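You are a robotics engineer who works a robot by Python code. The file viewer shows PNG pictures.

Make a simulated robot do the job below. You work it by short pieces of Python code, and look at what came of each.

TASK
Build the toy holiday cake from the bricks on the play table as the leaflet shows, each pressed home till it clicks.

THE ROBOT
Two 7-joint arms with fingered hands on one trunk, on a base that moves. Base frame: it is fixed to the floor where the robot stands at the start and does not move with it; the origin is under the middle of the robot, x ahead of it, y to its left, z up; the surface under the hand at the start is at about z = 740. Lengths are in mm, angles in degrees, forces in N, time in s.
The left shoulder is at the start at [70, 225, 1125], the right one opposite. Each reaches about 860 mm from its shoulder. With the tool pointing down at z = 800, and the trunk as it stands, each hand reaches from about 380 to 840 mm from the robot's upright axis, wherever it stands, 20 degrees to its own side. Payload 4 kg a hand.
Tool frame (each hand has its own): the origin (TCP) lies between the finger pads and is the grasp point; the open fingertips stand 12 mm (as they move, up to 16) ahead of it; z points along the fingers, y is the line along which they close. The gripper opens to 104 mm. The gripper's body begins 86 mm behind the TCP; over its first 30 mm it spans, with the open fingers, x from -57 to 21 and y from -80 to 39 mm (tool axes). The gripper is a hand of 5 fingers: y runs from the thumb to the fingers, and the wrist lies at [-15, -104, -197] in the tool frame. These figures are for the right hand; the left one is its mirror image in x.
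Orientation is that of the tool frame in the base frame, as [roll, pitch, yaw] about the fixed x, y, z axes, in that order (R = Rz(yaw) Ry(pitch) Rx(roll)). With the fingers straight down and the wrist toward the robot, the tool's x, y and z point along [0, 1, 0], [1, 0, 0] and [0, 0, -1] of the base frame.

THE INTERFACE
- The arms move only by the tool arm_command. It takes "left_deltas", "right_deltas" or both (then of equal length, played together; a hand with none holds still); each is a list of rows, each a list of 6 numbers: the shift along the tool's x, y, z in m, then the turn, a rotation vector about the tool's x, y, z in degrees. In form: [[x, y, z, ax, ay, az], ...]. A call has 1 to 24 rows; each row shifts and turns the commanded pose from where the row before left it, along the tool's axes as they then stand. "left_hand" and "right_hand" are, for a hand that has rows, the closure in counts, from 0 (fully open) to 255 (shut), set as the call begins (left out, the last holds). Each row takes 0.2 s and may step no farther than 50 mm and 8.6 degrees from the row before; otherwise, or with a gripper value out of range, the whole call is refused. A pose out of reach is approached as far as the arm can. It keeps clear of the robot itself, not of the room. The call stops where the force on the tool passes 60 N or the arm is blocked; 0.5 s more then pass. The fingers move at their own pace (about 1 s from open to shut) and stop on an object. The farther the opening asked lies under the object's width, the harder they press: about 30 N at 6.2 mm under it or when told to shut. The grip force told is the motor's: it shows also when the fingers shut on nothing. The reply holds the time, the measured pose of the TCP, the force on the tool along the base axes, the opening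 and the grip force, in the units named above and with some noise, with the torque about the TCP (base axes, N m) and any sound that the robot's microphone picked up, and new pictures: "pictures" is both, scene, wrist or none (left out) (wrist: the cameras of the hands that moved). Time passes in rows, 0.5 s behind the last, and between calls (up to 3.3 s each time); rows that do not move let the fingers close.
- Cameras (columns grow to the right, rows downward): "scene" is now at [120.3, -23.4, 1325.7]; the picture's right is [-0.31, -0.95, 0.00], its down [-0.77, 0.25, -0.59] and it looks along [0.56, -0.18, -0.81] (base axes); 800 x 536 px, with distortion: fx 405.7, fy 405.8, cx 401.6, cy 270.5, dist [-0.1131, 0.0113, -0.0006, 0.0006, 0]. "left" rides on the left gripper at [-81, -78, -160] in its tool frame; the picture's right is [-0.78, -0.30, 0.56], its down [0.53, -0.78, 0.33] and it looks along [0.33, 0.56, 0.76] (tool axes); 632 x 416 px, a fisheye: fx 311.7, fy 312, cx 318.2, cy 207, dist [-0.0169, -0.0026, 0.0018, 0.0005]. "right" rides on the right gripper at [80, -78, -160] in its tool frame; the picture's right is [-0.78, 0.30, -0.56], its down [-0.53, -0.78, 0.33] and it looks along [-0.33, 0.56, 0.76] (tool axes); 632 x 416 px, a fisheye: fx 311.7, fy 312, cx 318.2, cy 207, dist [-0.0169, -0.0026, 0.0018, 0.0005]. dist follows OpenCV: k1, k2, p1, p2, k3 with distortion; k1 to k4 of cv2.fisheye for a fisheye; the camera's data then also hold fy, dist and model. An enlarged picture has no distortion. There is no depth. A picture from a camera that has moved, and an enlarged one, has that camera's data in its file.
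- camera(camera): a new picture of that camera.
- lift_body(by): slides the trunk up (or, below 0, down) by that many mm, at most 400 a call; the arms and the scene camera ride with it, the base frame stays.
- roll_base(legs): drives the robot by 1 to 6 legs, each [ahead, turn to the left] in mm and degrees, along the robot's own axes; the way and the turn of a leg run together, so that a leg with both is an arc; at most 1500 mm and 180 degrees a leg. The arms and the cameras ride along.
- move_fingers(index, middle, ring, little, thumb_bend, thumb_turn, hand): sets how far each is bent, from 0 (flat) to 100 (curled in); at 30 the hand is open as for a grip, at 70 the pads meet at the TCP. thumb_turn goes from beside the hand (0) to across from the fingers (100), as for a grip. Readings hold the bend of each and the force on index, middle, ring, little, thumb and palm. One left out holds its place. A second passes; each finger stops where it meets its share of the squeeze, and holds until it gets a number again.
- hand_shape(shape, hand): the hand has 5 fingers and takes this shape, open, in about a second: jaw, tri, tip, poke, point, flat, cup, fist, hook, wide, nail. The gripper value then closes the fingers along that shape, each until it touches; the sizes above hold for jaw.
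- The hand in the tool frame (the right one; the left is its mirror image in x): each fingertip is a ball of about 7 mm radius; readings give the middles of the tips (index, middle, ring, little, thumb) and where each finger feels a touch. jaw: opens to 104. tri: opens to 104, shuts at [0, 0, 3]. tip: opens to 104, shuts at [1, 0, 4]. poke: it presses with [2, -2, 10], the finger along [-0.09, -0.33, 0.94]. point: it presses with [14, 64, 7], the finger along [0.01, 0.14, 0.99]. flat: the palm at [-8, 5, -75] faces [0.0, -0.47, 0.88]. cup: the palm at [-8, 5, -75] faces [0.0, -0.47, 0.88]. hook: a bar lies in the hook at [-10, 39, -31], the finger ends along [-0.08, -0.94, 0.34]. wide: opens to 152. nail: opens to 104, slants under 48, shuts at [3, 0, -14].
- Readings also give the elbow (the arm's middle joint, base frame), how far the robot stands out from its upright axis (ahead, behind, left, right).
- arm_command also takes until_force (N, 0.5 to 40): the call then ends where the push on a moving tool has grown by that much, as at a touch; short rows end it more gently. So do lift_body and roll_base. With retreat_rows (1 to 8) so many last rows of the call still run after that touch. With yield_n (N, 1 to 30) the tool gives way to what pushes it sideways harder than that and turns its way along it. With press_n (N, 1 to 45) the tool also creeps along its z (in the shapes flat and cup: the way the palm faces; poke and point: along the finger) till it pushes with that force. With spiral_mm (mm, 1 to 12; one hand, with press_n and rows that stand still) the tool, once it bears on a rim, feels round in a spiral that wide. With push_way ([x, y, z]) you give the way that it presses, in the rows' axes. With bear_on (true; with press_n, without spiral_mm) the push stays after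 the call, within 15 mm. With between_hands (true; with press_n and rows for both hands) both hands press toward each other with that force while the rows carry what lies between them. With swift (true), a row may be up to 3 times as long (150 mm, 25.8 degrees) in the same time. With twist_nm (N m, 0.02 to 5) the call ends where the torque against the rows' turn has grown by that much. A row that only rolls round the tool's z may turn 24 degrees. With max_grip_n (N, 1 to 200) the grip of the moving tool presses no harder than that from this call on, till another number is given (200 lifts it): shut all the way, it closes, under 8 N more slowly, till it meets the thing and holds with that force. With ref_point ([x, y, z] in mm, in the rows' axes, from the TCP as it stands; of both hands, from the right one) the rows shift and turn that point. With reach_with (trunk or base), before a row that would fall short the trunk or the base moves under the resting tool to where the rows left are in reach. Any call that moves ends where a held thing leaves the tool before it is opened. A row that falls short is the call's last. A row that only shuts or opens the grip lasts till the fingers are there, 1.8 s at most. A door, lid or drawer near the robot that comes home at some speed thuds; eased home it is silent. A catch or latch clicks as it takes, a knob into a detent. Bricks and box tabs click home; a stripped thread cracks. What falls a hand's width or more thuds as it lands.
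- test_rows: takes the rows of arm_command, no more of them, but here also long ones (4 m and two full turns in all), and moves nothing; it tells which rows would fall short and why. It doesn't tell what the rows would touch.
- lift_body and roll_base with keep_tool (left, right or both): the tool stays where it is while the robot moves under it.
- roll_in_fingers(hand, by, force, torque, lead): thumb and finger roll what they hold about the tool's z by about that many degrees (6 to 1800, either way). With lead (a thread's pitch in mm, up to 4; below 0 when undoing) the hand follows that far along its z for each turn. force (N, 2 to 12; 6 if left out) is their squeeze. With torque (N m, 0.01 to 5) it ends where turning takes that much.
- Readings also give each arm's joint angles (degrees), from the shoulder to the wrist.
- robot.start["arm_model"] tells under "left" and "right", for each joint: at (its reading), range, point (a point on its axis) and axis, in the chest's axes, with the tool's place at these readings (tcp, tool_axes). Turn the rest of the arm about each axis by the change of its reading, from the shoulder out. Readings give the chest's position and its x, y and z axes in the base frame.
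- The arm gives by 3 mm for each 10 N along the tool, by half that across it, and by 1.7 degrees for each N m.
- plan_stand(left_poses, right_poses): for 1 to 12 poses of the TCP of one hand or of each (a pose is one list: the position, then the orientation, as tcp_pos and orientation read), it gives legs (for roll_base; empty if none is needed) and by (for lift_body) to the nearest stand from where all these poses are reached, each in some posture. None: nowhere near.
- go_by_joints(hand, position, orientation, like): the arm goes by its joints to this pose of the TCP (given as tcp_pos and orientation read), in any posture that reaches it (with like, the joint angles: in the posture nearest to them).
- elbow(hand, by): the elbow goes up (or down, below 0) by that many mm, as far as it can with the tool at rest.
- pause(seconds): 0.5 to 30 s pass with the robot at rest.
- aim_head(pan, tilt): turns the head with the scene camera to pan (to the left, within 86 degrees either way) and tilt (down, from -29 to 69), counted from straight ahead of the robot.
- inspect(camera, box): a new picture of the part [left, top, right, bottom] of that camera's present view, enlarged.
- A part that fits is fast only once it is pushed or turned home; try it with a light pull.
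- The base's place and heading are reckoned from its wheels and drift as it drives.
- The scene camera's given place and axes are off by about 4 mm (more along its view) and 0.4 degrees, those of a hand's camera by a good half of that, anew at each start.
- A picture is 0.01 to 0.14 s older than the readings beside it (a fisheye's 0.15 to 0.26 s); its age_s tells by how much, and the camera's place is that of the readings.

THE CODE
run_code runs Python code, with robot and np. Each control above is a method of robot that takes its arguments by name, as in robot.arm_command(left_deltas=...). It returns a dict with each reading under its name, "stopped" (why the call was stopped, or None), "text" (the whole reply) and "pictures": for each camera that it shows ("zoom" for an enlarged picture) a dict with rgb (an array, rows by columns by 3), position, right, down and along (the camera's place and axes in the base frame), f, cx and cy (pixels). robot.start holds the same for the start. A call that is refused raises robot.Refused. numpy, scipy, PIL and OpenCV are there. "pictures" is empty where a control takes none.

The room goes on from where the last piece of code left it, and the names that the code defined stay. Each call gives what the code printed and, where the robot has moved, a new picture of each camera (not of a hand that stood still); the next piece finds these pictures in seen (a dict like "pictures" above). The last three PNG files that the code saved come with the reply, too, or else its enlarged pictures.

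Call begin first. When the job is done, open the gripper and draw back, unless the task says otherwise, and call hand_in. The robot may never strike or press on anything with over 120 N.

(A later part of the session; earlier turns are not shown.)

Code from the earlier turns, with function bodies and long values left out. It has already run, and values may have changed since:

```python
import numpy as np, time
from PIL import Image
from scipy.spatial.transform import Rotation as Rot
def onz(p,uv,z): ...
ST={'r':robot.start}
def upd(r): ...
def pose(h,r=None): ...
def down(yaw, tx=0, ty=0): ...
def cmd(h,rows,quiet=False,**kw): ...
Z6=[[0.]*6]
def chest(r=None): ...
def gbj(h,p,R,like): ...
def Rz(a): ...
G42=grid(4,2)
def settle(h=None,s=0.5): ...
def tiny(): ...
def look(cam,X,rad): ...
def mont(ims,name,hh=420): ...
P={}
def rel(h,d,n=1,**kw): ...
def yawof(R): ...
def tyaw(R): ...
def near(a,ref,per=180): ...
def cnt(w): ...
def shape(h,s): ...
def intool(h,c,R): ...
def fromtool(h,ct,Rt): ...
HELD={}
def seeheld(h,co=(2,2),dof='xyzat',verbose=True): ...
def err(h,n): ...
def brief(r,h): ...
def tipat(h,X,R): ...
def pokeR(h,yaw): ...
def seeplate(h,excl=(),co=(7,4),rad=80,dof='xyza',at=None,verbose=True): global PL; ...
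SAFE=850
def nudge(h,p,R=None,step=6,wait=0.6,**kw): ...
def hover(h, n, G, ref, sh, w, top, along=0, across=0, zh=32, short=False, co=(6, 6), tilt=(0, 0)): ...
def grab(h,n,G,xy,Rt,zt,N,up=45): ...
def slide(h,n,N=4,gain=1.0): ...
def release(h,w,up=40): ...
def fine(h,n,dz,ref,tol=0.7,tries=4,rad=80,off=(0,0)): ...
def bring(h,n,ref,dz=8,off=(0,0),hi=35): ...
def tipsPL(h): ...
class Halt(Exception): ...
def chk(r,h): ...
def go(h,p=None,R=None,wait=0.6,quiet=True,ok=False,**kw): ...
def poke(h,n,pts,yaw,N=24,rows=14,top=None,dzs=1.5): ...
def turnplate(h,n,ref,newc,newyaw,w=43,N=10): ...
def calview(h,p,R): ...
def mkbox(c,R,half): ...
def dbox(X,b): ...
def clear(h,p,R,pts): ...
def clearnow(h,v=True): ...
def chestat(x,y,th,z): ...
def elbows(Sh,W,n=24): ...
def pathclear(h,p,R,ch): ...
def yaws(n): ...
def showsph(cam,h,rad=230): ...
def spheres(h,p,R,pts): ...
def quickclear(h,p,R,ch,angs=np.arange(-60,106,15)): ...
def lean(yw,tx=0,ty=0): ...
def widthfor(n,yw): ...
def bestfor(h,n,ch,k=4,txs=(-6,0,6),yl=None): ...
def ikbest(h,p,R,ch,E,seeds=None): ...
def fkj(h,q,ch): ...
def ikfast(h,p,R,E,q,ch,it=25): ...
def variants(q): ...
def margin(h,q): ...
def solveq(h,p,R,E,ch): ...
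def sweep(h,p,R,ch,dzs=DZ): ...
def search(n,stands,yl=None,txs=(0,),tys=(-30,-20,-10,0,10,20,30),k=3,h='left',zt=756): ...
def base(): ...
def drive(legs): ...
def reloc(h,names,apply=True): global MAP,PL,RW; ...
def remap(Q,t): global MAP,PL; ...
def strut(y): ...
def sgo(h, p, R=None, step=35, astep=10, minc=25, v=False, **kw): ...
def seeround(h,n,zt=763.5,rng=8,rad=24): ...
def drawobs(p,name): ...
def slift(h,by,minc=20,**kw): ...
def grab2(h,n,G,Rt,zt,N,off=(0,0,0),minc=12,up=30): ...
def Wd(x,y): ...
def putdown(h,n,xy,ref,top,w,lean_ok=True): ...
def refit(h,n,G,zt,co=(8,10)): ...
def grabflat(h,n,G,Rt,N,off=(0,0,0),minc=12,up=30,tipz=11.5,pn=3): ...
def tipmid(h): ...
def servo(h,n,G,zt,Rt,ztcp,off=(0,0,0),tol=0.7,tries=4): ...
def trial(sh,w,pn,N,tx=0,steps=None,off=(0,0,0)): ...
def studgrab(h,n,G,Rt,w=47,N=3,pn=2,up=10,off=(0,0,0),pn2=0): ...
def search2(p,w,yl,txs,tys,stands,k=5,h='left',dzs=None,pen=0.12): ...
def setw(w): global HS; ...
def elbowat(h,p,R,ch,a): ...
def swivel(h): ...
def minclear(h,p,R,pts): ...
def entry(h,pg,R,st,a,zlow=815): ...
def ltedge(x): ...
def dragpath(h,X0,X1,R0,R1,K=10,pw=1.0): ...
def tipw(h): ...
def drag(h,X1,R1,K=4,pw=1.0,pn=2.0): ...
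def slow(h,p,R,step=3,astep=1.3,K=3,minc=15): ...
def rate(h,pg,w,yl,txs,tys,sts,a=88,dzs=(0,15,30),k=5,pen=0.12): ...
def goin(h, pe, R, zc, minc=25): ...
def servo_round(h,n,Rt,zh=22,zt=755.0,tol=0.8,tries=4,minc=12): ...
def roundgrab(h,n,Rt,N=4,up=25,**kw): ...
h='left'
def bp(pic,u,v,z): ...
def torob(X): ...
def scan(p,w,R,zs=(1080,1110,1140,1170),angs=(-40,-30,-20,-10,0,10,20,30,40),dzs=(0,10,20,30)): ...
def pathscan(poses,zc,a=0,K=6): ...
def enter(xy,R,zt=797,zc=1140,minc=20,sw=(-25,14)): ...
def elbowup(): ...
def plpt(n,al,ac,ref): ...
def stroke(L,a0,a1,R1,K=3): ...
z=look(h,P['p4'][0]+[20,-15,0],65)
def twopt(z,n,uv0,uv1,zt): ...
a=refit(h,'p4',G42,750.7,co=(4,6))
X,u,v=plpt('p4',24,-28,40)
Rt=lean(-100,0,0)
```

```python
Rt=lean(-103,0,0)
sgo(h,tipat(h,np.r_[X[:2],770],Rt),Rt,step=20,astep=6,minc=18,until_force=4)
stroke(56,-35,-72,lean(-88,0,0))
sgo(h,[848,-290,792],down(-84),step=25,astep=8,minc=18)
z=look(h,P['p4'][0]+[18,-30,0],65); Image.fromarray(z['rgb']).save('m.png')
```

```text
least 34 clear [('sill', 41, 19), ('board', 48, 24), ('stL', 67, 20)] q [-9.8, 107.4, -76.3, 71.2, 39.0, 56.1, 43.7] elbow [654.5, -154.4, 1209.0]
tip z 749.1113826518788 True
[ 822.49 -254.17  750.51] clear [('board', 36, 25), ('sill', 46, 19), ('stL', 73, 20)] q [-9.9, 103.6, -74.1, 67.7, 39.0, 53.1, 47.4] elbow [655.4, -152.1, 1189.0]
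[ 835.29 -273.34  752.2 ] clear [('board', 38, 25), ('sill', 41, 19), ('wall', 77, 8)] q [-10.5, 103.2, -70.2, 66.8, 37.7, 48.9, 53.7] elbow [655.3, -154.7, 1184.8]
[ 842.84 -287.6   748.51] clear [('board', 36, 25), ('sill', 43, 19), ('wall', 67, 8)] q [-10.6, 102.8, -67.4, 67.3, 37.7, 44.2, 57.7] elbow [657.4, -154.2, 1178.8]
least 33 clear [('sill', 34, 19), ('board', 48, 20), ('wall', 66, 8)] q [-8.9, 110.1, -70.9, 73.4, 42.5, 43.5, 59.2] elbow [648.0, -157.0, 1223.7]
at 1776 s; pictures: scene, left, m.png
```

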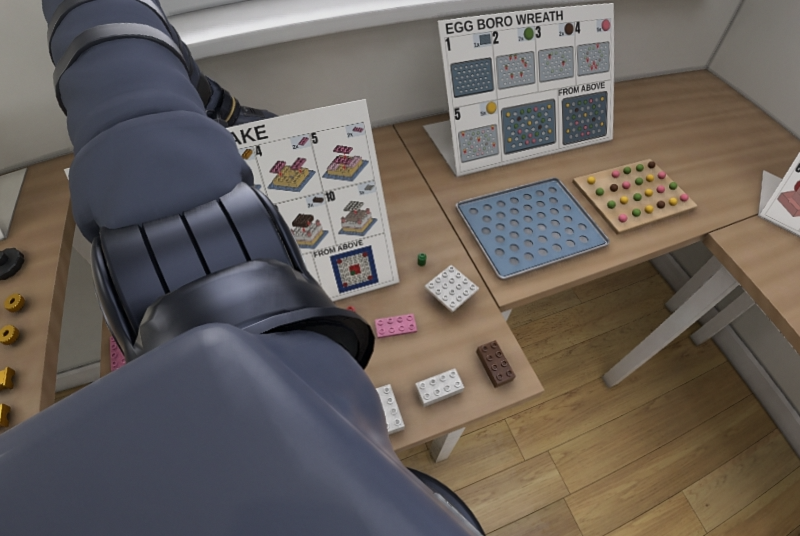

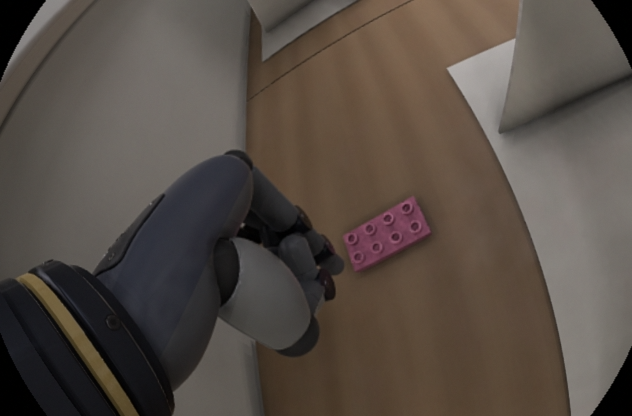

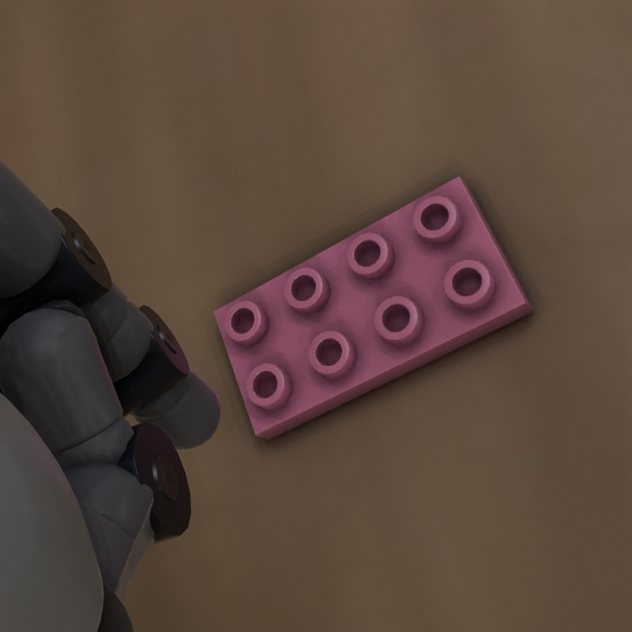

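```python
twopt(z,'p4',[452,250],[253,353],750.7)
a=refit(h,'p4',G42,750.7,co=(4,6)); tiny()
y0=near(yawof(P['p4'][1]),0,180); pg=np.r_[P['p4'][0][:2],736]
scan(pg,43,down(y0-90),zs=(1130,),angs=(-10,0,10,20)); print(swivel(h))
shape(h,'nail'); cmd(h,Z6*2,grip=cnt(43),quiet=True); settle(); print(ST['r'][h+'_fingertips'],ST['r'][h+'_grip_width'])
```

```text
[ 820.13 -312.15  750.7 ] 2.2101247084335376
fit [ 819.92 -312.12  751.5 ] [0.   0.   2.54] {'n': 196, 'studs': 8, 'mad': 0.02, 'r': 2.9, 'sc': 0.5}
1130  -10:28bo25[-51,112,-47] 0:28bo25[-38,108,-50] 10:26bo25[-22,105,-58] 20:21bo25[1,102,-72]
10.0
[[-1.2, 27.5, -12.9], [8.7, -4.0, -47.0], [24.7, -7.5, -55.2], [35.8, -7.3, -61.7], [-1.4, -29.4, -15.0]] 41.7
at 1779 s; pictures: scene, left, t.png
```

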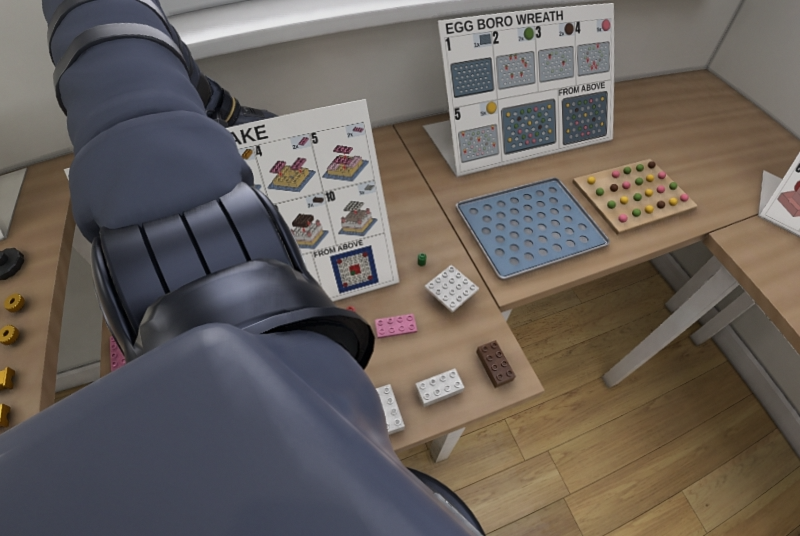

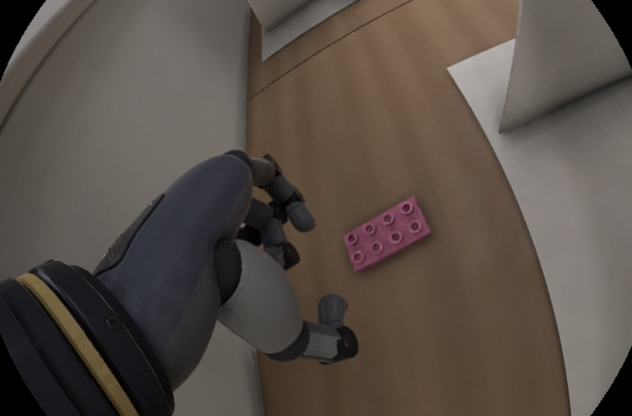

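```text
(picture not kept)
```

```python
setw(43); Rt=down(y0-90)
sgo(h,np.r_[pg[:2],765],Rt,step=20,astep=6,minc=18,until_force=4)
a=servo(h,'p4',G42,750.7,Rt,752); mont([a],'m.png'); clearnow(h); print(swivel(h))
```

```text
least 39 clear [('board', 39, 24), ('sill', 57, 19), ('wall', 90, 8)] q [-8.5, 107.5, -67.0, 76.9, 40.3, 38.5, 55.9] elbow [655.6, -157.8, 1208.7]
fit [ 821.32 -311.19  750.96] [0.   0.   2.35] {'n': 196, 'studs': 8, 'mad': 0.03, 'r': 2.89, 'sc': 0.5}
  servo [  0.97   0.72 -13.04]
fit [ 819.93 -311.88  750.14] [0.   0.   2.59] {'n': 196, 'studs': 8, 'mad': 0.03, 'r': 2.89, 'sc': 0.5}
  servo [ 0.17 -0.27  0.44]
clear [('board', 34, 24), ('sill', 63, 19), ('wall', 89, 8)] q [-9.2, 105.3, -65.9, 75.1, 39.3, 38.0, 56.7] elbow [654.1, -155.6, 1198.5]
16.0
at 1784 s; pictures: scene, left, m.png
```

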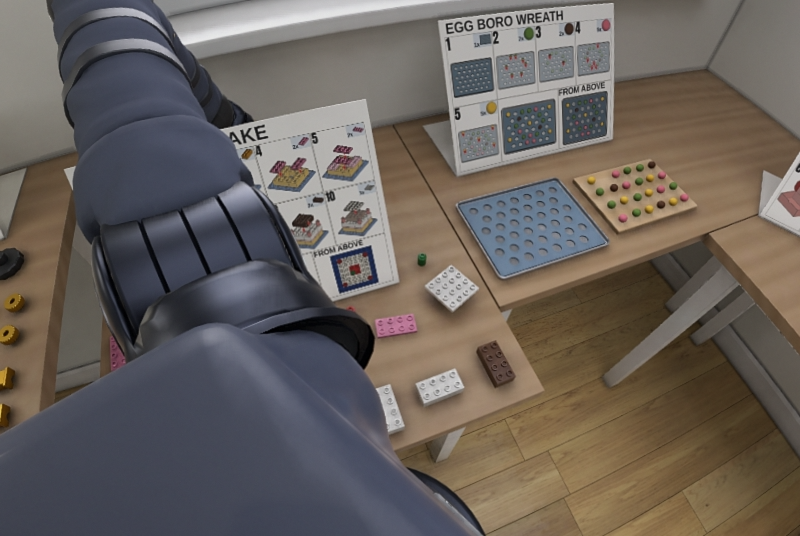

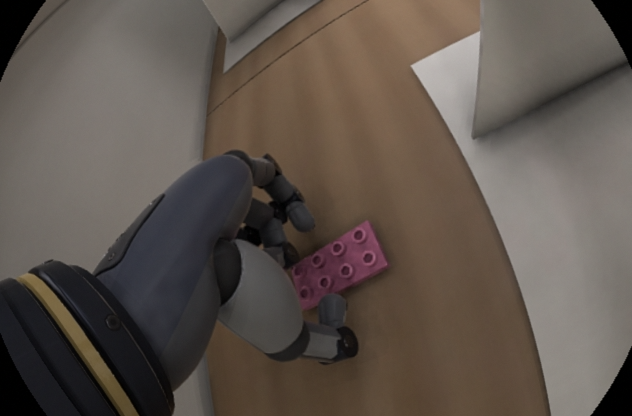

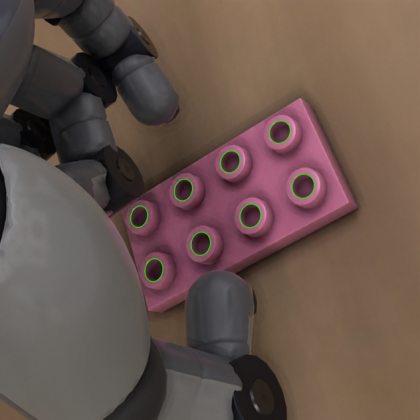

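```python
def nailgrab(h,n,up=24,N=5):
    c,R=P[n]
    chk(rel(h,[0,0,(c[2]-750.7)+742-pose(h)[0][2]],n=5,until_force=2.5,quiet=True),h)
    r=cmd(h,Z6*16,press_n=3)
    if pose(h)[0][2]>c[2]-750.7+739.5: raise Halt('touched early')
    r=cmd(h,Z6*10,grip=255,max_grip_n=N,press_n=3); print(r[h+'_fingertips'][0],r[h+'_fingertips'][4]); HELD[h]=(G42,)+intool(h,c,R); clearnow(h)
    chk(rel(h,[0,0,up],n=3,quiet=True),h); settle(s=2); brief(ST['r'],h)
    a=seeheld(h,co=(4,5)); print('plate z',fromtool(h,*HELD[h][1:])[0][2]); return a
a=nailgrab(h,'p4'); mont([a],'m.png')
```

```text
l t=1788.9 p=[821.5, -312.4, 733.4] F=[-0.5, 0.7, 2.2] w=42.8 gf=0.0 ff=[2.7, 0.0, 0.0, 0.1, 0.0, 0.0] {'left_mean force': [0.18, 0.09, 1.56], 'left_touch': [[-4.3, 24.8, -5.5], None, None, None, None], 'stops so far': 4}
l t=1791.1 p=[821.5, -311.9, 733.0] F=[-0.2, 1.2, 2.9] w=26.8 gf=4.5 ff=[7.5, 0.0, 0.1, 0.0, 7.2, 0.1] {'left_mean force': [0.18, 0.08, 2.98], 'left_touch': [[-1.7, 15.2, -10.8], None, None, None, [1.0, -16.7, -10.4]], 'stops so far': 4}
[-2.0, 19.8, -14.1] [-1.7, -23.6, -14.8]
clear [('board', 22, 25), ('sill', 72, 19), ('wall', 89, 8)] q [-9.6, 102.2, -64.7, 72.9, 37.9, 37.2, 56.6] elbow [658.2, -149.2, 1181.9]
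l t=1794.1 p=[822.0, -313.0, 756.0] F=[-0.1, -0.8, 0.7] w=27.0 gf=4.7 ff=[5.7, 0.0, 0.0, 0.1, 5.6, 0.0] {'left_mean force': [-0.06, 0.18, -0.03], 'left_touch': [[-0.1, 13.9, -10.4], None, None, None, [1.6, -16.9, -9.2]], 'stops so far': 4}
held in tool [ -1.29  -1.4  -16.73] rpy [-0.05 -4.62  2.72] (6, 0.01)
plate z 772.7340233080776
at 1794 s; pictures: scene, left, m.png
```

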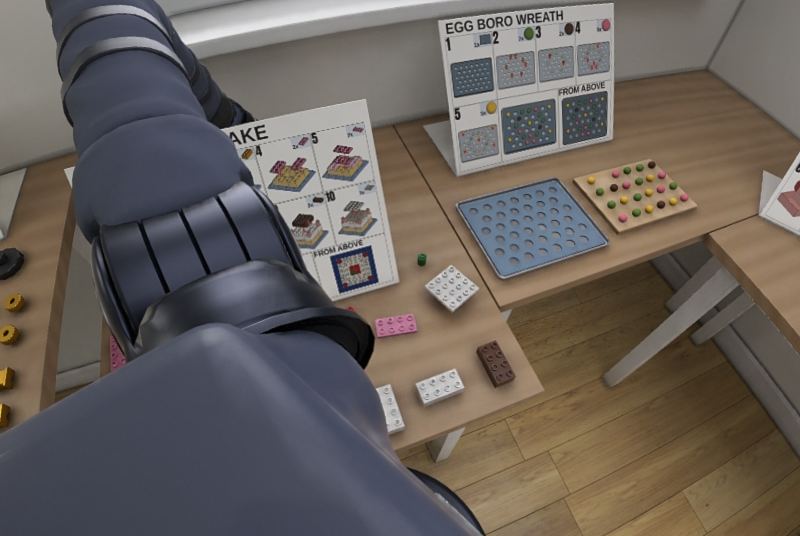

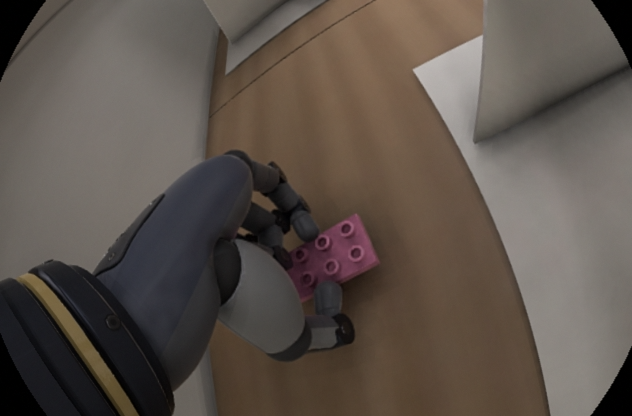

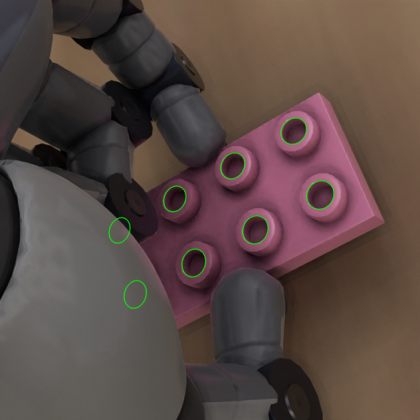

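```python
settle(s=6); brief(ST['r'],h); a=seeheld(h,co=(2,2))
setw(30)
sgo(h,[828,-285,785],down(-95),step=15,astep=5,minc=18); print(swivel(h)); b_=seeheld(h,co=(2,2)); mont([a,b_],'m.png')
```

```text
l t=1800.1 p=[822.0, -313.0, 756.0] F=[0.5, -0.1, 0.3] w=26.7 gf=5.1 ff=[5.1, 0.0, 0.0, 0.0, 5.0, 0.0] {'left_mean force': [-0.04, 0.07, -0.07], 'left_touch': [[-0.2, 14.6, -9.6], None, None, None, [0.6, -16.7, -11.0]], 'stops so far': 4}
held in tool [ -1.41  -1.93 -16.38] rpy [-1.23 -5.75  1.4 ] (6, 0.01)
least 32 clear [('sill', 32, 19), ('board', 50, 20), ('wall', 86, 19)] q [-8.8, 108.6, -70.9, 72.2, 37.2, 49.4, 53.8] elbow [654.6, -159.3, 1219.3]
8.0
held in tool [ -1.58  -2.04 -16.46] rpy [-1.38 -6.15 -6.79] (6, 0.01)
at 1802 s; pictures: scene, left, m.png
```

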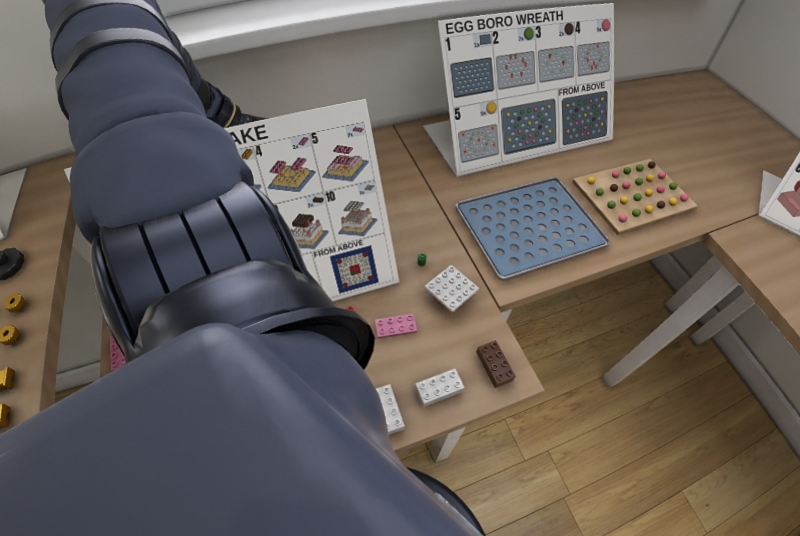

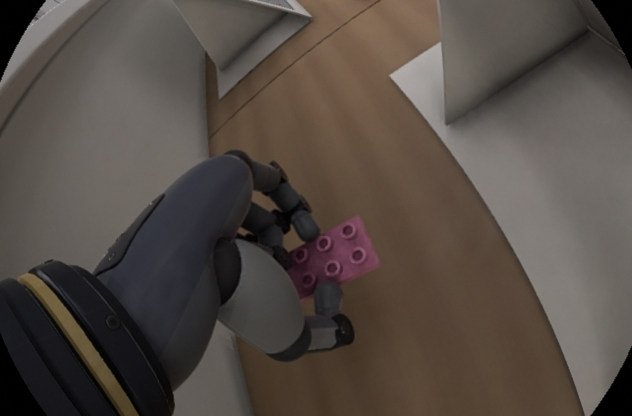

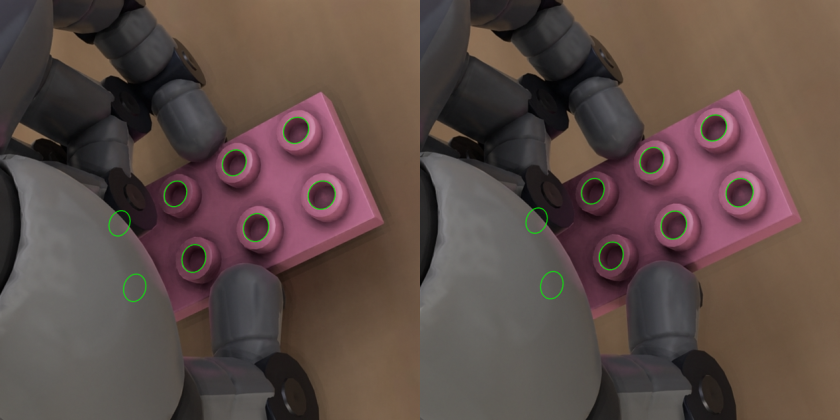

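```python
slift(h,1440-chest()[0][2],minc=20,until_force=8); brief(ST['r'],h)
def sgo2(p,R,K):
    p0,R0=pose(h); rv=Rot.from_matrix(R0.T@R).as_rotvec()
    for k in range(1,K+1):
        go(h,p0+(np.array(p)-p0)*k/K,R0@Rot.from_rotvec(rv*k/K).as_matrix(),step=10,astep=2,wait=0)
        if clearnow(h,False)<25: clearnow(h); raise Halt('tight')
    settle(); brief(ST['r'],h)
sgo2([720,-370,1090],down(-95),2)
sgo2([560,-460,1040],down(-92),3)
sgo2([420,-420,860],down(-93),3)
a=seeheld(h,co=(3,3)); mont([a],'m.png')
```

```text
sweep least (30, 'sill', 19, 21)
chest z 1439.6 clear [('wall', 88, 19), ('sill', 99, 1), ('board', 152, 1)] q [-9.0, 108.8, -70.9, 72.5, 37.5, 49.4, 53.6] elbow [653.3, -157.8, 1526.7]
l t=1822.8 p=[827.0, -284.3, 1093.1] F=[0.7, -0.4, 0.3] w=25.8 gf=4.8 ff=[4.1, 0.0, 0.0, 0.1, 4.3, 0.0] {'left_mean force': [-0.1, -0.25, -0.01], 'left_touch': [[-0.6, 15.2, -10.6], None, None, None, [1.5, -16.9, -6.8]], 'stops so far': 4}
l t=1826.9 p=[719.3, -370.8, 1091.1] F=[-0.5, -0.7, -0.1] w=26.5 gf=5.1 ff=[6.1, 0.0, 0.0, 0.0, 6.3, 0.0] {'left_mean force': [-0.64, -0.44, -0.18], 'left_touch': [[1.1, 14.6, -8.8], None, None, None, [2.8, -17.3, -8.0]], 'stops so far': 4}
l t=1833.1 p=[561.1, -459.7, 1041.3] F=[0.7, 0.4, 0.0] w=25.3 gf=4.7 ff=[4.9, 0.1, 0.0, 0.1, 5.0, 0.0] {'left_mean force': [-0.75, -0.1, -0.05], 'left_touch': [[0.8, 13.8, -8.9], None, None, None, [1.3, -17.2, -6.6]], 'stops so far': 4}
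l t=1839.7 p=[421.4, -421.6, 860.8] F=[0.5, 0.1, 0.1] w=25.2 gf=5.1 ff=[4.9, 0.1, 0.0, 0.0, 4.9, 0.0] {'left_mean force': [0.08, 0.13, -0.24], 'left_touch': [[1.3, 14.4, -9.5], None, None, None, [2.5, -17.1, -6.5]], 'stops so far': 4}
held in tool [ -2.1   -2.77 -14.68] rpy [ -4.42 -14.38  -4.47] (6, 0.02)
at 1840 s; pictures: scene, right, left, m.png
```

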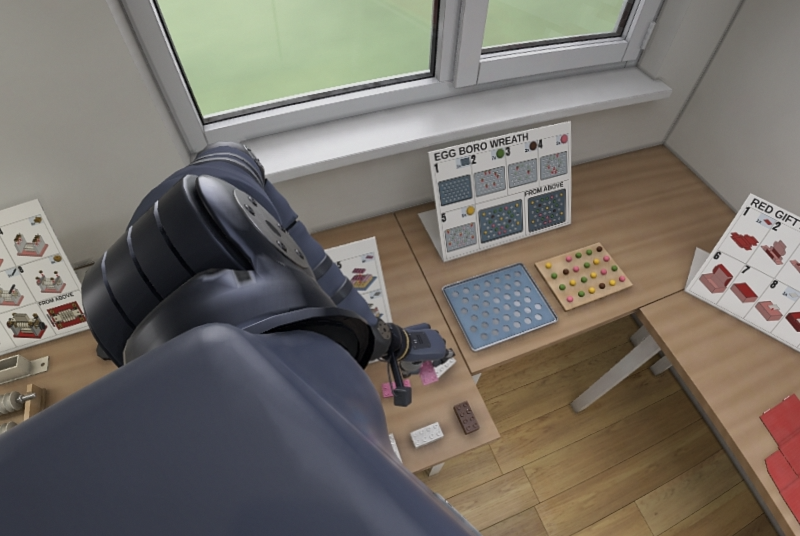

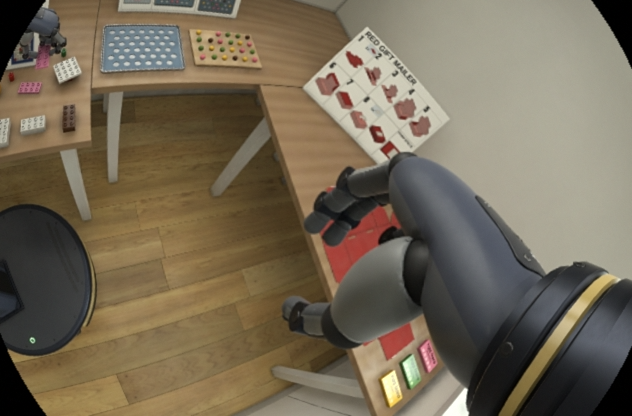

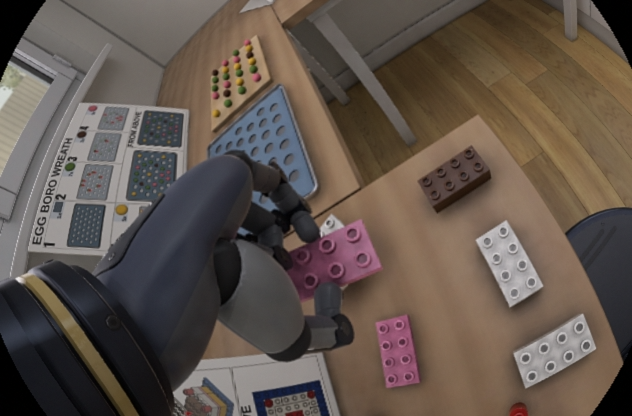

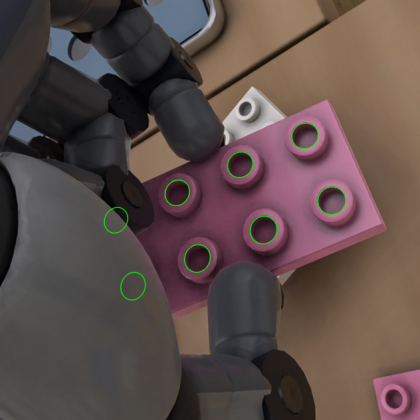

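```python
go(h,[395,-413,756],down(-92),step=12,wait=0)
r=rel(h,[0,0,-24],n=16,until_force=2); 
cmd(h,Z6*2,grip=cnt(44),quiet=True,max_grip_n=20); HELD.pop(h)
chk(rel(h,[0,0,40],n=6,quiet=True),h); settle()
P['p4']=(np.array([393,-411,750.7]),Rz(-2)); a=refit(h,'p4',G42,750.7); mont([a],'m.png')
```

```text
l t=1845.7 p=[396.6, -410.9, 735.8] F=[0.9, 0.1, 0.1] w=25.3 gf=5.1 ff=[5.3, 0.0, 0.0, 0.1, 5.7, 0.1] STOP=stopped in row 15 (left hand): the force on the tool changed by as much as was asked; the  {'left_touch': [[-0.1, 15.0, -7.5], None, None, None, [0.7, -15.6, -7.8]], 'stops so far': 4}
fit [ 395.12 -408.79  751.04] [ 0.    0.   -2.95] {'n': 172, 'studs': 7, 'mad': 0.02, 'r': 2.91, 'sc': 0.47}
at 1850 s; pictures: scene, left, m.png
```

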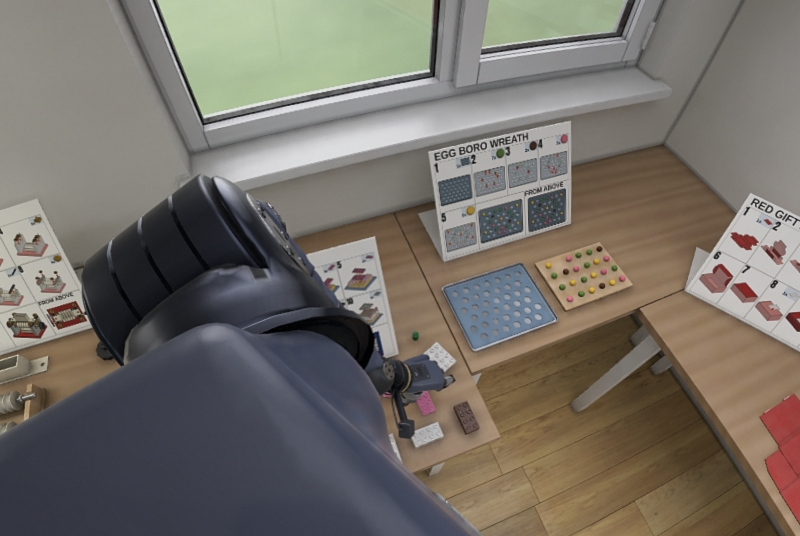

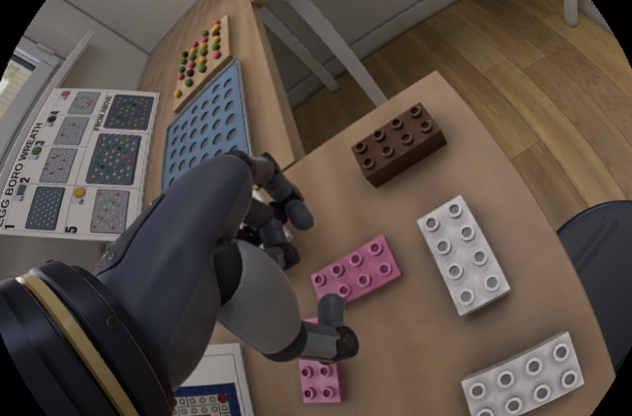

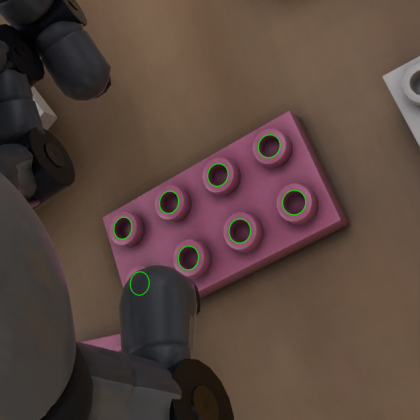

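```python
pm,Rm=pose(h); sgo(h,[pm[0]-30,pm[1]-50,900],Rm,step=60)
sgo(h,[370,-520,1080],down(-85),step=80,astep=15); shape(h,'tri'); cmd(h,Z6,grip=cnt(43),quiet=True)
print(ST['r']['stands out'])
robot.aim_head(pan=0,tilt=58)
drive([(0,40.5),(-131,0),(0,39.5)]); settle(); print(base(),pose('left')[0],pose('right')[0])
```

```text
least 132 clear [('board', 197, 11), ('stR', 207, 17), ('stL', 302, 27)] q [28.3, 57.1, -92.1, 113.5, -12.9, -50.1, 88.8] elbow [613.9, -237.1, 1265.8]
least 224 clear [('board', 275, 28), ('wall', 280, 29), ('stR', 305, 1)] q [47.6, 65.0, -82.7, 135.9, 18.6, -69.4, 77.1] elbow [640.6, -257.8, 1338.2]
[465.0, 270.0, 579.0, 622.0]
base [-1.2, -78.8, 0.6] None None chest [-1.9, -80.6, 1440.9] out [465.0, 270.0, 580.0, 621.0]
[ -1.2 -78.8   0.6] [ 391.5  130.5 1079.6] [ 403.1 -404.8 1235.6]
at 1867 s; pictures: scene, right, left
```

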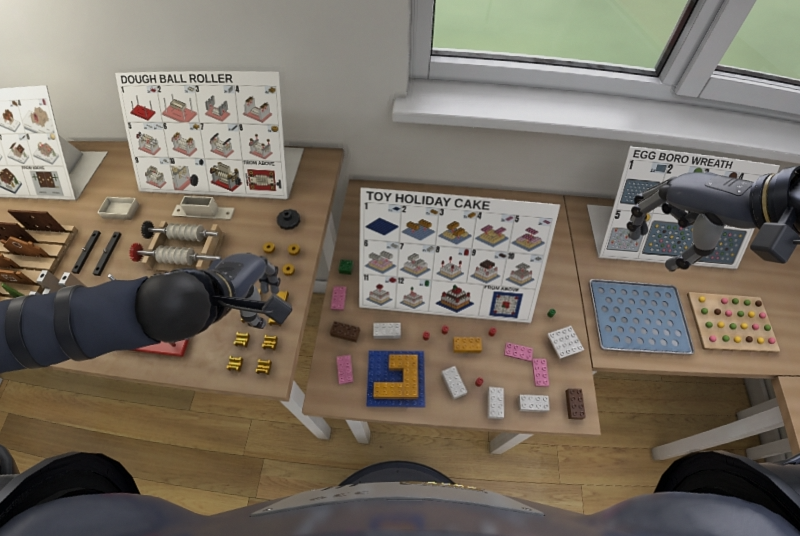

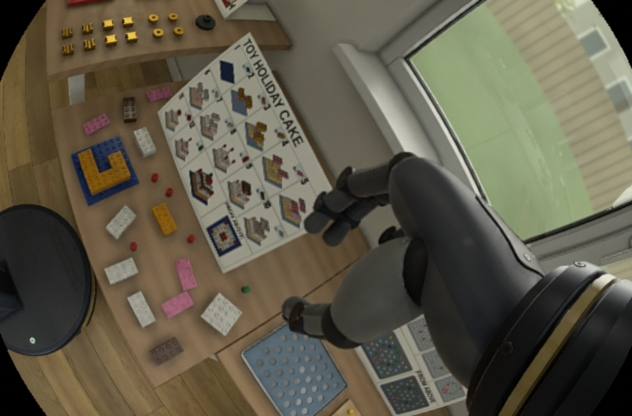

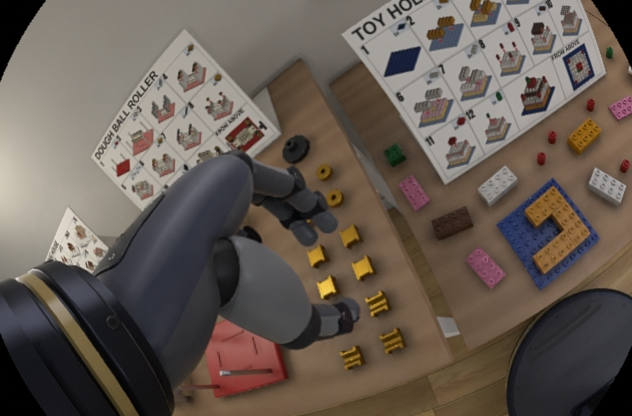

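```python
h='left'; setw(43); sgo(h,[440,260,1230],down(0),step=90,astep=20)
upd(robot.lift_body(by=1275-chest()[0][2])); settle(); print(pose('left')[0],ST['r']['left_elbow'],ST['r']['left_joint angles'])
h='right'; print(pose(h)[0],ST['r']['right_joint angles'],swivel(h))
pf=np.array([450,-300,980.]); ch=chest()
for a_ in (80,100,120):
    print(a_,[np.round(q) for q in solveq(h,pf,down(10),elbowat(h,pf,down(10),ch,a_)[3],ch) or []])
```

```text
least 195 clear [('lstuff2', 256, 1), ('lstuff', 325, 1), ('dough', 336, 2)] q [64.2, 86.7, -66.1, 131.9, 59.8, -64.2, 50.8] elbow [96.3, 470.5, 1432.9]
[ 438.   258.7 1065.9] [99.1, 473.8, 1267.2] [62.1, 86.4, -64.1, 131.8, 59.6, -64.2, 50.8]
[ 403.8 -404.9 1071. ] [-25.3, 75.6, 31.0, 131.4, 80.7, -65.4, 4.1] 104.0
80 [array([  89.,   67., -111.,  132.,   38.,  -58.,   73.]), array([  89.,   67., -111.,  132., -142.,   58., -107.])]
100 [array([ 44.,  66., -60., 132.,  38., -70.,  57.]), array([  44.,   66.,  -60.,  132., -142.,   70., -123.])]
120 [array([ 19.,  53., -29., 132.,  35., -81.,  41.]), array([  19.,   53.,  -29.,  132., -145.,   81., -139.])]
at 1874 s; pictures: scene, right, left
```

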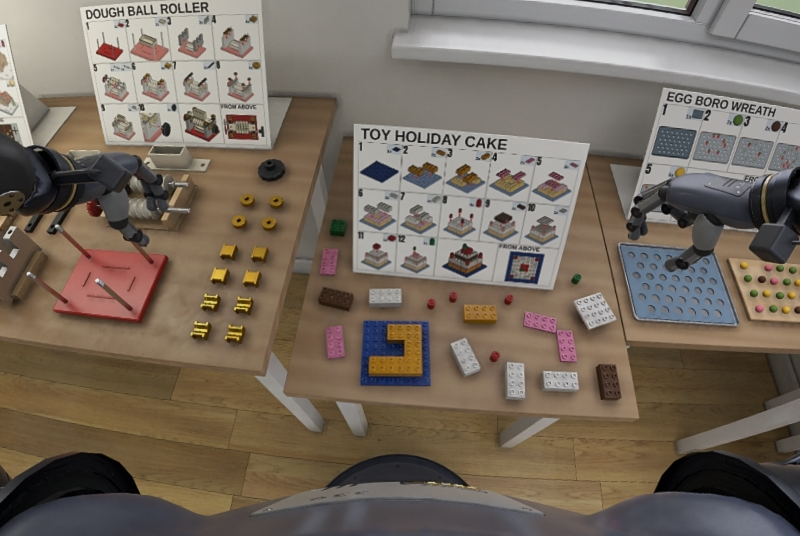

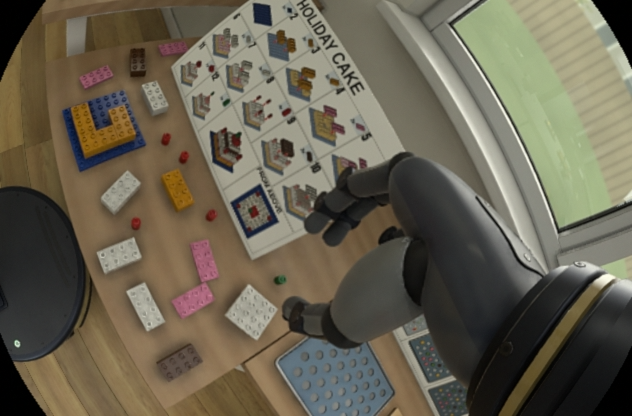

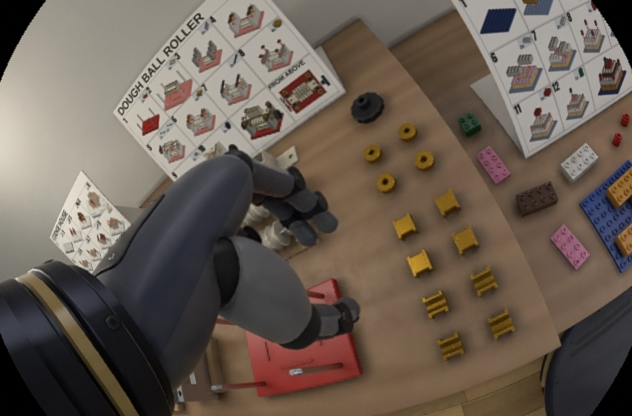

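```python
pf=np.array([440,-360,1030.]); gbj(h,pf,down(5),[44,68,-55,132,45,-68,50]); settle(); print(swivel(h))
sgo(h,[420,-300,880],down(10),step=80); print(ST['r']['right_joint angles'])
Q,t=reloc(h,['o4','w2','plate','w1','p1','w3'],apply=False); tiny()
```

```text
r t=1877.0 p=[439.7, -359.0, 1030.1] F=[-0.4, -0.4, -0.4] w=43.8 gf=0.1 ff=[0.1, 0.1, 0.1, 0.1, 0.0, 0.1] {'stops so far': 4}
[41.4, 78.2, -48.0, 135.1, 50.5, -68.6, 54.2] [139.0, -623.3, 1217.9]
94.0
least 119 clear [('stR', 124, 3), ('board', 126, 0), ('stL', 246, 3)] q [25.5, 63.8, -60.9, 127.8, 18.2, -60.2, 62.1] elbow [156.6, -592.6, 1132.5]
[25.5, 63.8, -60.9, 127.8, 18.2, -60.2, 62.1]
o4 [ 1.28 11.72  0.  ] 0.86 (8, 0.01)
w2 [2.04 7.56 0.  ] 0.79 (8, 0.02)
plate [0.76 7.73 0.  ] 1.10 (58, 0.06)
w1 [-0.22  9.2   0.  ] 0.77 (8, 0.02)
p1 [4.14 8.1  0.  ] 0.74 (5, 0.04)
w3 [1.49 5.13 0.  ] 0.86 (8, 0.02)
turn 0.77 shift at plate [-0.24  7.94  0.  ] res 2.732735770429855
at 1881 s; pictures: scene, right, t.png
```

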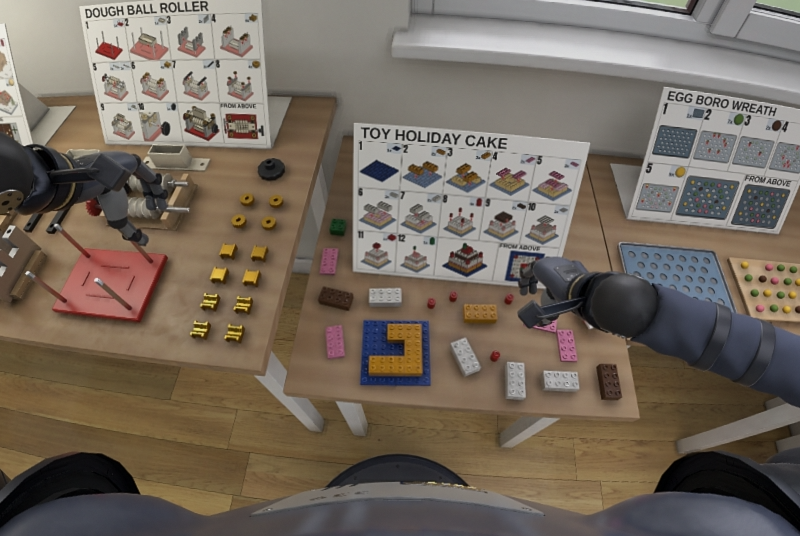

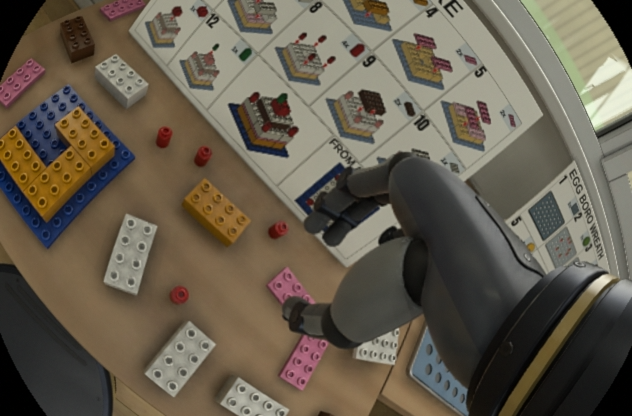

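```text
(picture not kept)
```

```python
remap(Q,t); print(SAFE)
xy,Rt,a=hover(h,'o4',G42,0,'tri',43,763.5,along=12); print(xy,tyaw(Rt),ST['r']['right_fingertips']); clearnow(h)
mont([a],'m.png')
```

```text
850
fit [ 462.8  -234.7   764.36] [ 0.    0.   89.49] {'n': 167, 'studs': 7, 'mad': 0.02, 'r': 2.9, 'sc': 0.47}
[ 462.9 -222.7] -0.5089190365957316 [[8.3, 27.4, 3.1], [-8.3, 28.1, 4.3], [-24.7, -7.1, -55.9], [-36.2, -8.7, -62.1], [0.0, -29.6, 2.8]]
clear [('board', 51, 0), ('stR', 105, 8), ('stL', 180, 5)] q [26.1, 40.6, -65.3, 107.9, 5.7, -67.1, 70.2] elbow [195.8, -506.2, 1043.1]
at 1884 s; pictures: scene, right, m.png
```

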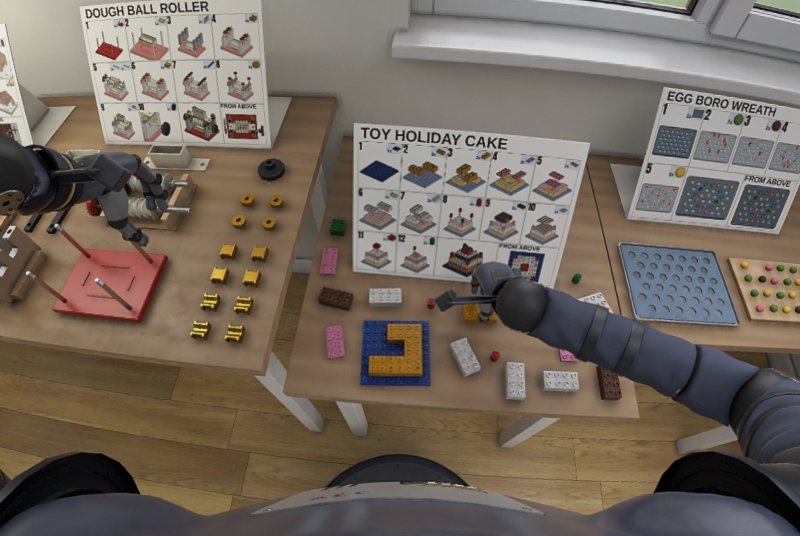

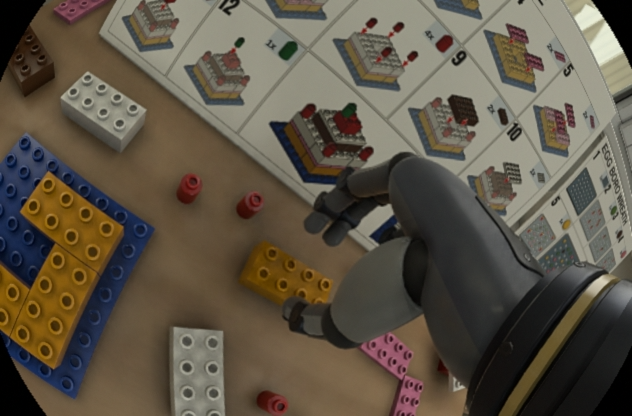

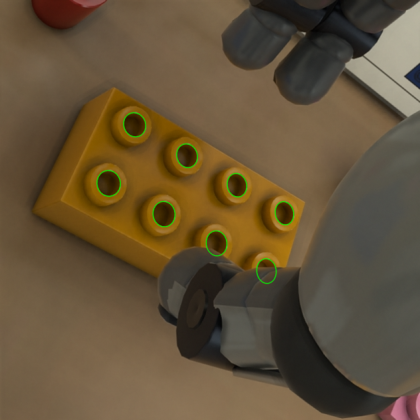

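```python
a=grab(h,'o4',G42,xy,Rt,759.5,20)
a1,b1_,e=bring(h,'oD',90,dz=26,off=(1.4,1.4),hi=45); clearnow(h); tipsPL(h); mont([a,a1,b1_],'m.png')
```

```text
r t=1888.6 p=[461.1, -224.7, 760.1] F=[0.9, -0.4, -0.1] w=27.4 gf=20.1 ff=[8.3, 9.7, 0.1, 0.0, 18.1, 0.0] {'right_mean force': [0.28, 0.1, 0.16], 'right_touch': [[9.3, 17.5, 3.3], [-8.7, 17.4, 3.6], None, None, [1.0, -14.7, 2.4]], 'stops so far': 4}
r t=1890.2 p=[462.1, -224.6, 806.1] F=[0.1, 0.0, -0.6] w=26.0 gf=19.4 ff=[8.3, 10.0, 0.1, 0.1, 18.3, 0.1] {'right_touch': [[8.9, 17.3, 3.9], [-8.0, 15.7, 4.4], None, None, [0.2, -14.8, 2.8]], 'stops so far': 4}
held in tool [-12.15   0.77  -3.69] rpy [ 0.7  -1.53 88.97] (5, 0.02)
plate [382.35 -72.82 751.33] yaw 0.24 moved [-1.13 -1.19  0.08] 47 0.03
oD off xyz [ 2.05  1.86 45.05] yaw -1.50 lean [-0.1  -0.09]
oD off xyz [ 1.6   1.45 26.64] yaw 0.33 lean [ 0.19 -0.05]
clear [('ltable', 117, 3), ('board', 147, 11), ('lstuff', 158, 3)] q [52.0, 25.8, -93.4, 94.2, 67.4, -38.2, -24.7] elbow [313.2, -428.7, 1085.5]
index [-2.88 52.99 37.52] thumb [ 4.83 13.05 37.95]
at 1898 s; pictures: scene, right, m.png
```

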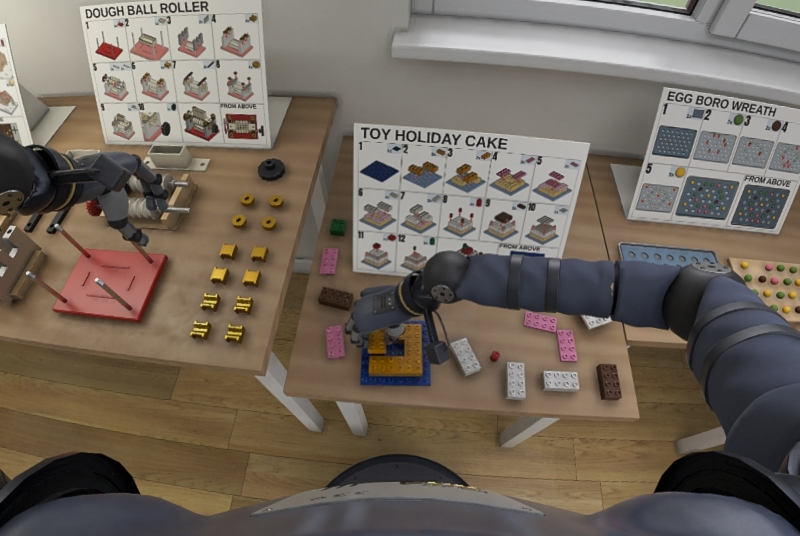

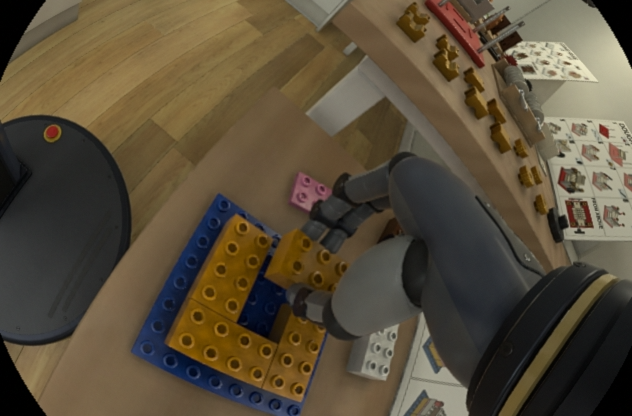

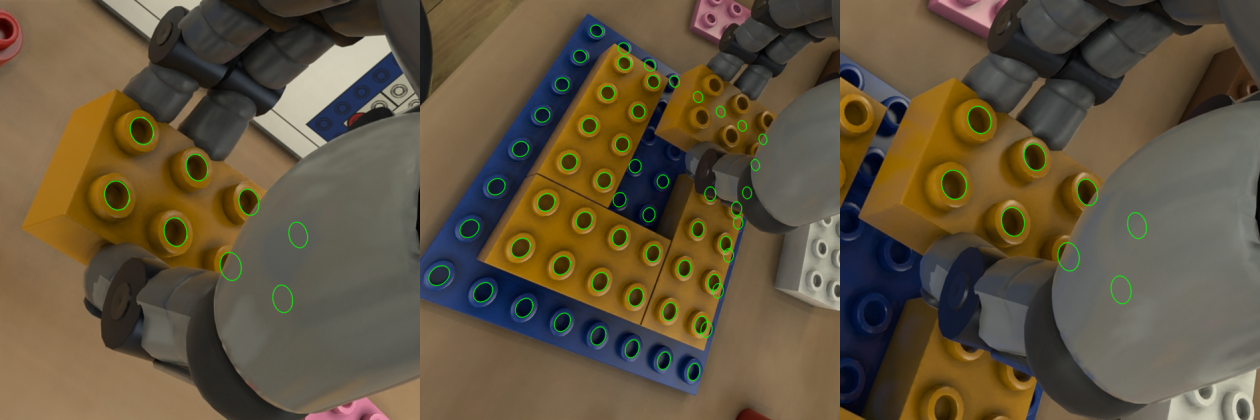

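```python
r=rel(h,[0,0,-18],n=12,until_force=3); settle()
a1=seeplate(h,['oD']); b1_=seeheld(h); e=err(h,'oD')
if not r['stopped']:
    r=rel(h,[0,0,-8],n=8,until_force=3); settle()
    a1,b1_,e=slide(h,'oD')
mont([a1,b1_],'m.png')
```

```text
r t=1901.1 p=[390.4, -39.2, 776.1] F=[0.3, 0.1, 0.5] w=26.0 gf=19.9 ff=[8.7, 10.1, 0.0, 0.1, 18.7, 0.1] {'right_touch': [[7.8, 15.1, 3.8], [-8.7, 16.2, 4.9], None, None, [0.9, -14.9, 2.8]], 'stops so far': 4}
plate [384.5  -71.36 751.38] yaw 0.09 moved [0.47 0.07 0.39] 42 0.04
held in tool [-12.06   0.45  -3.89] rpy [  -0.13   -0.15 -179.6 ] (5, 0.01)
oD off xyz [2.03 0.93 9.62] yaw 0.30 lean [ 0.15 -0.13]
r t=1903.9 p=[390.4, -39.1, 770.0] F=[0.1, 0.1, 1.2] w=25.9 gf=19.9 ff=[8.3, 9.5, 0.0, 0.0, 17.7, 0.0] STOP=stopped in row 8 (right hand): the force on the tool changed by as much as was asked; the  {'right_touch': [[7.7, 15.5, 4.3], [-8.4, 15.7, 3.4], None, None, [0.1, -16.3, 3.4]], 'stops so far': 4}
oD off xyz [1.53 1.13 5.02] yaw 0.30 lean [ 0.15 -0.03]
r t=1906.1 p=[389.8, -39.3, 771.0] F=[0.6, -0.4, 4.6] w=25.9 gf=20.5 ff=[9.2, 10.2, 0.1, 0.0, 19.1, 0.1] {'right_mean force': [1.24, 0.5, 3.96], 'right_touch': [[8.4, 16.1, 3.2], [-8.4, 15.6, 2.4], None, None, [-0.1, -16.4, 2.7]], 'stops so far': 4}
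plate [383.58 -71.3  752.26] yaw 0.28 moved [-0.93  0.06  0.88] 44 0.05
held in tool [-12.33   0.01  -4.23] rpy [  -0.      0.23 -179.07] (5, 0.01)
oD off xyz [2.51 0.19 4.07] yaw 0.65 lean [-0.23 -0.  ]
at 1907 s; pictures: scene, right, m.png
```

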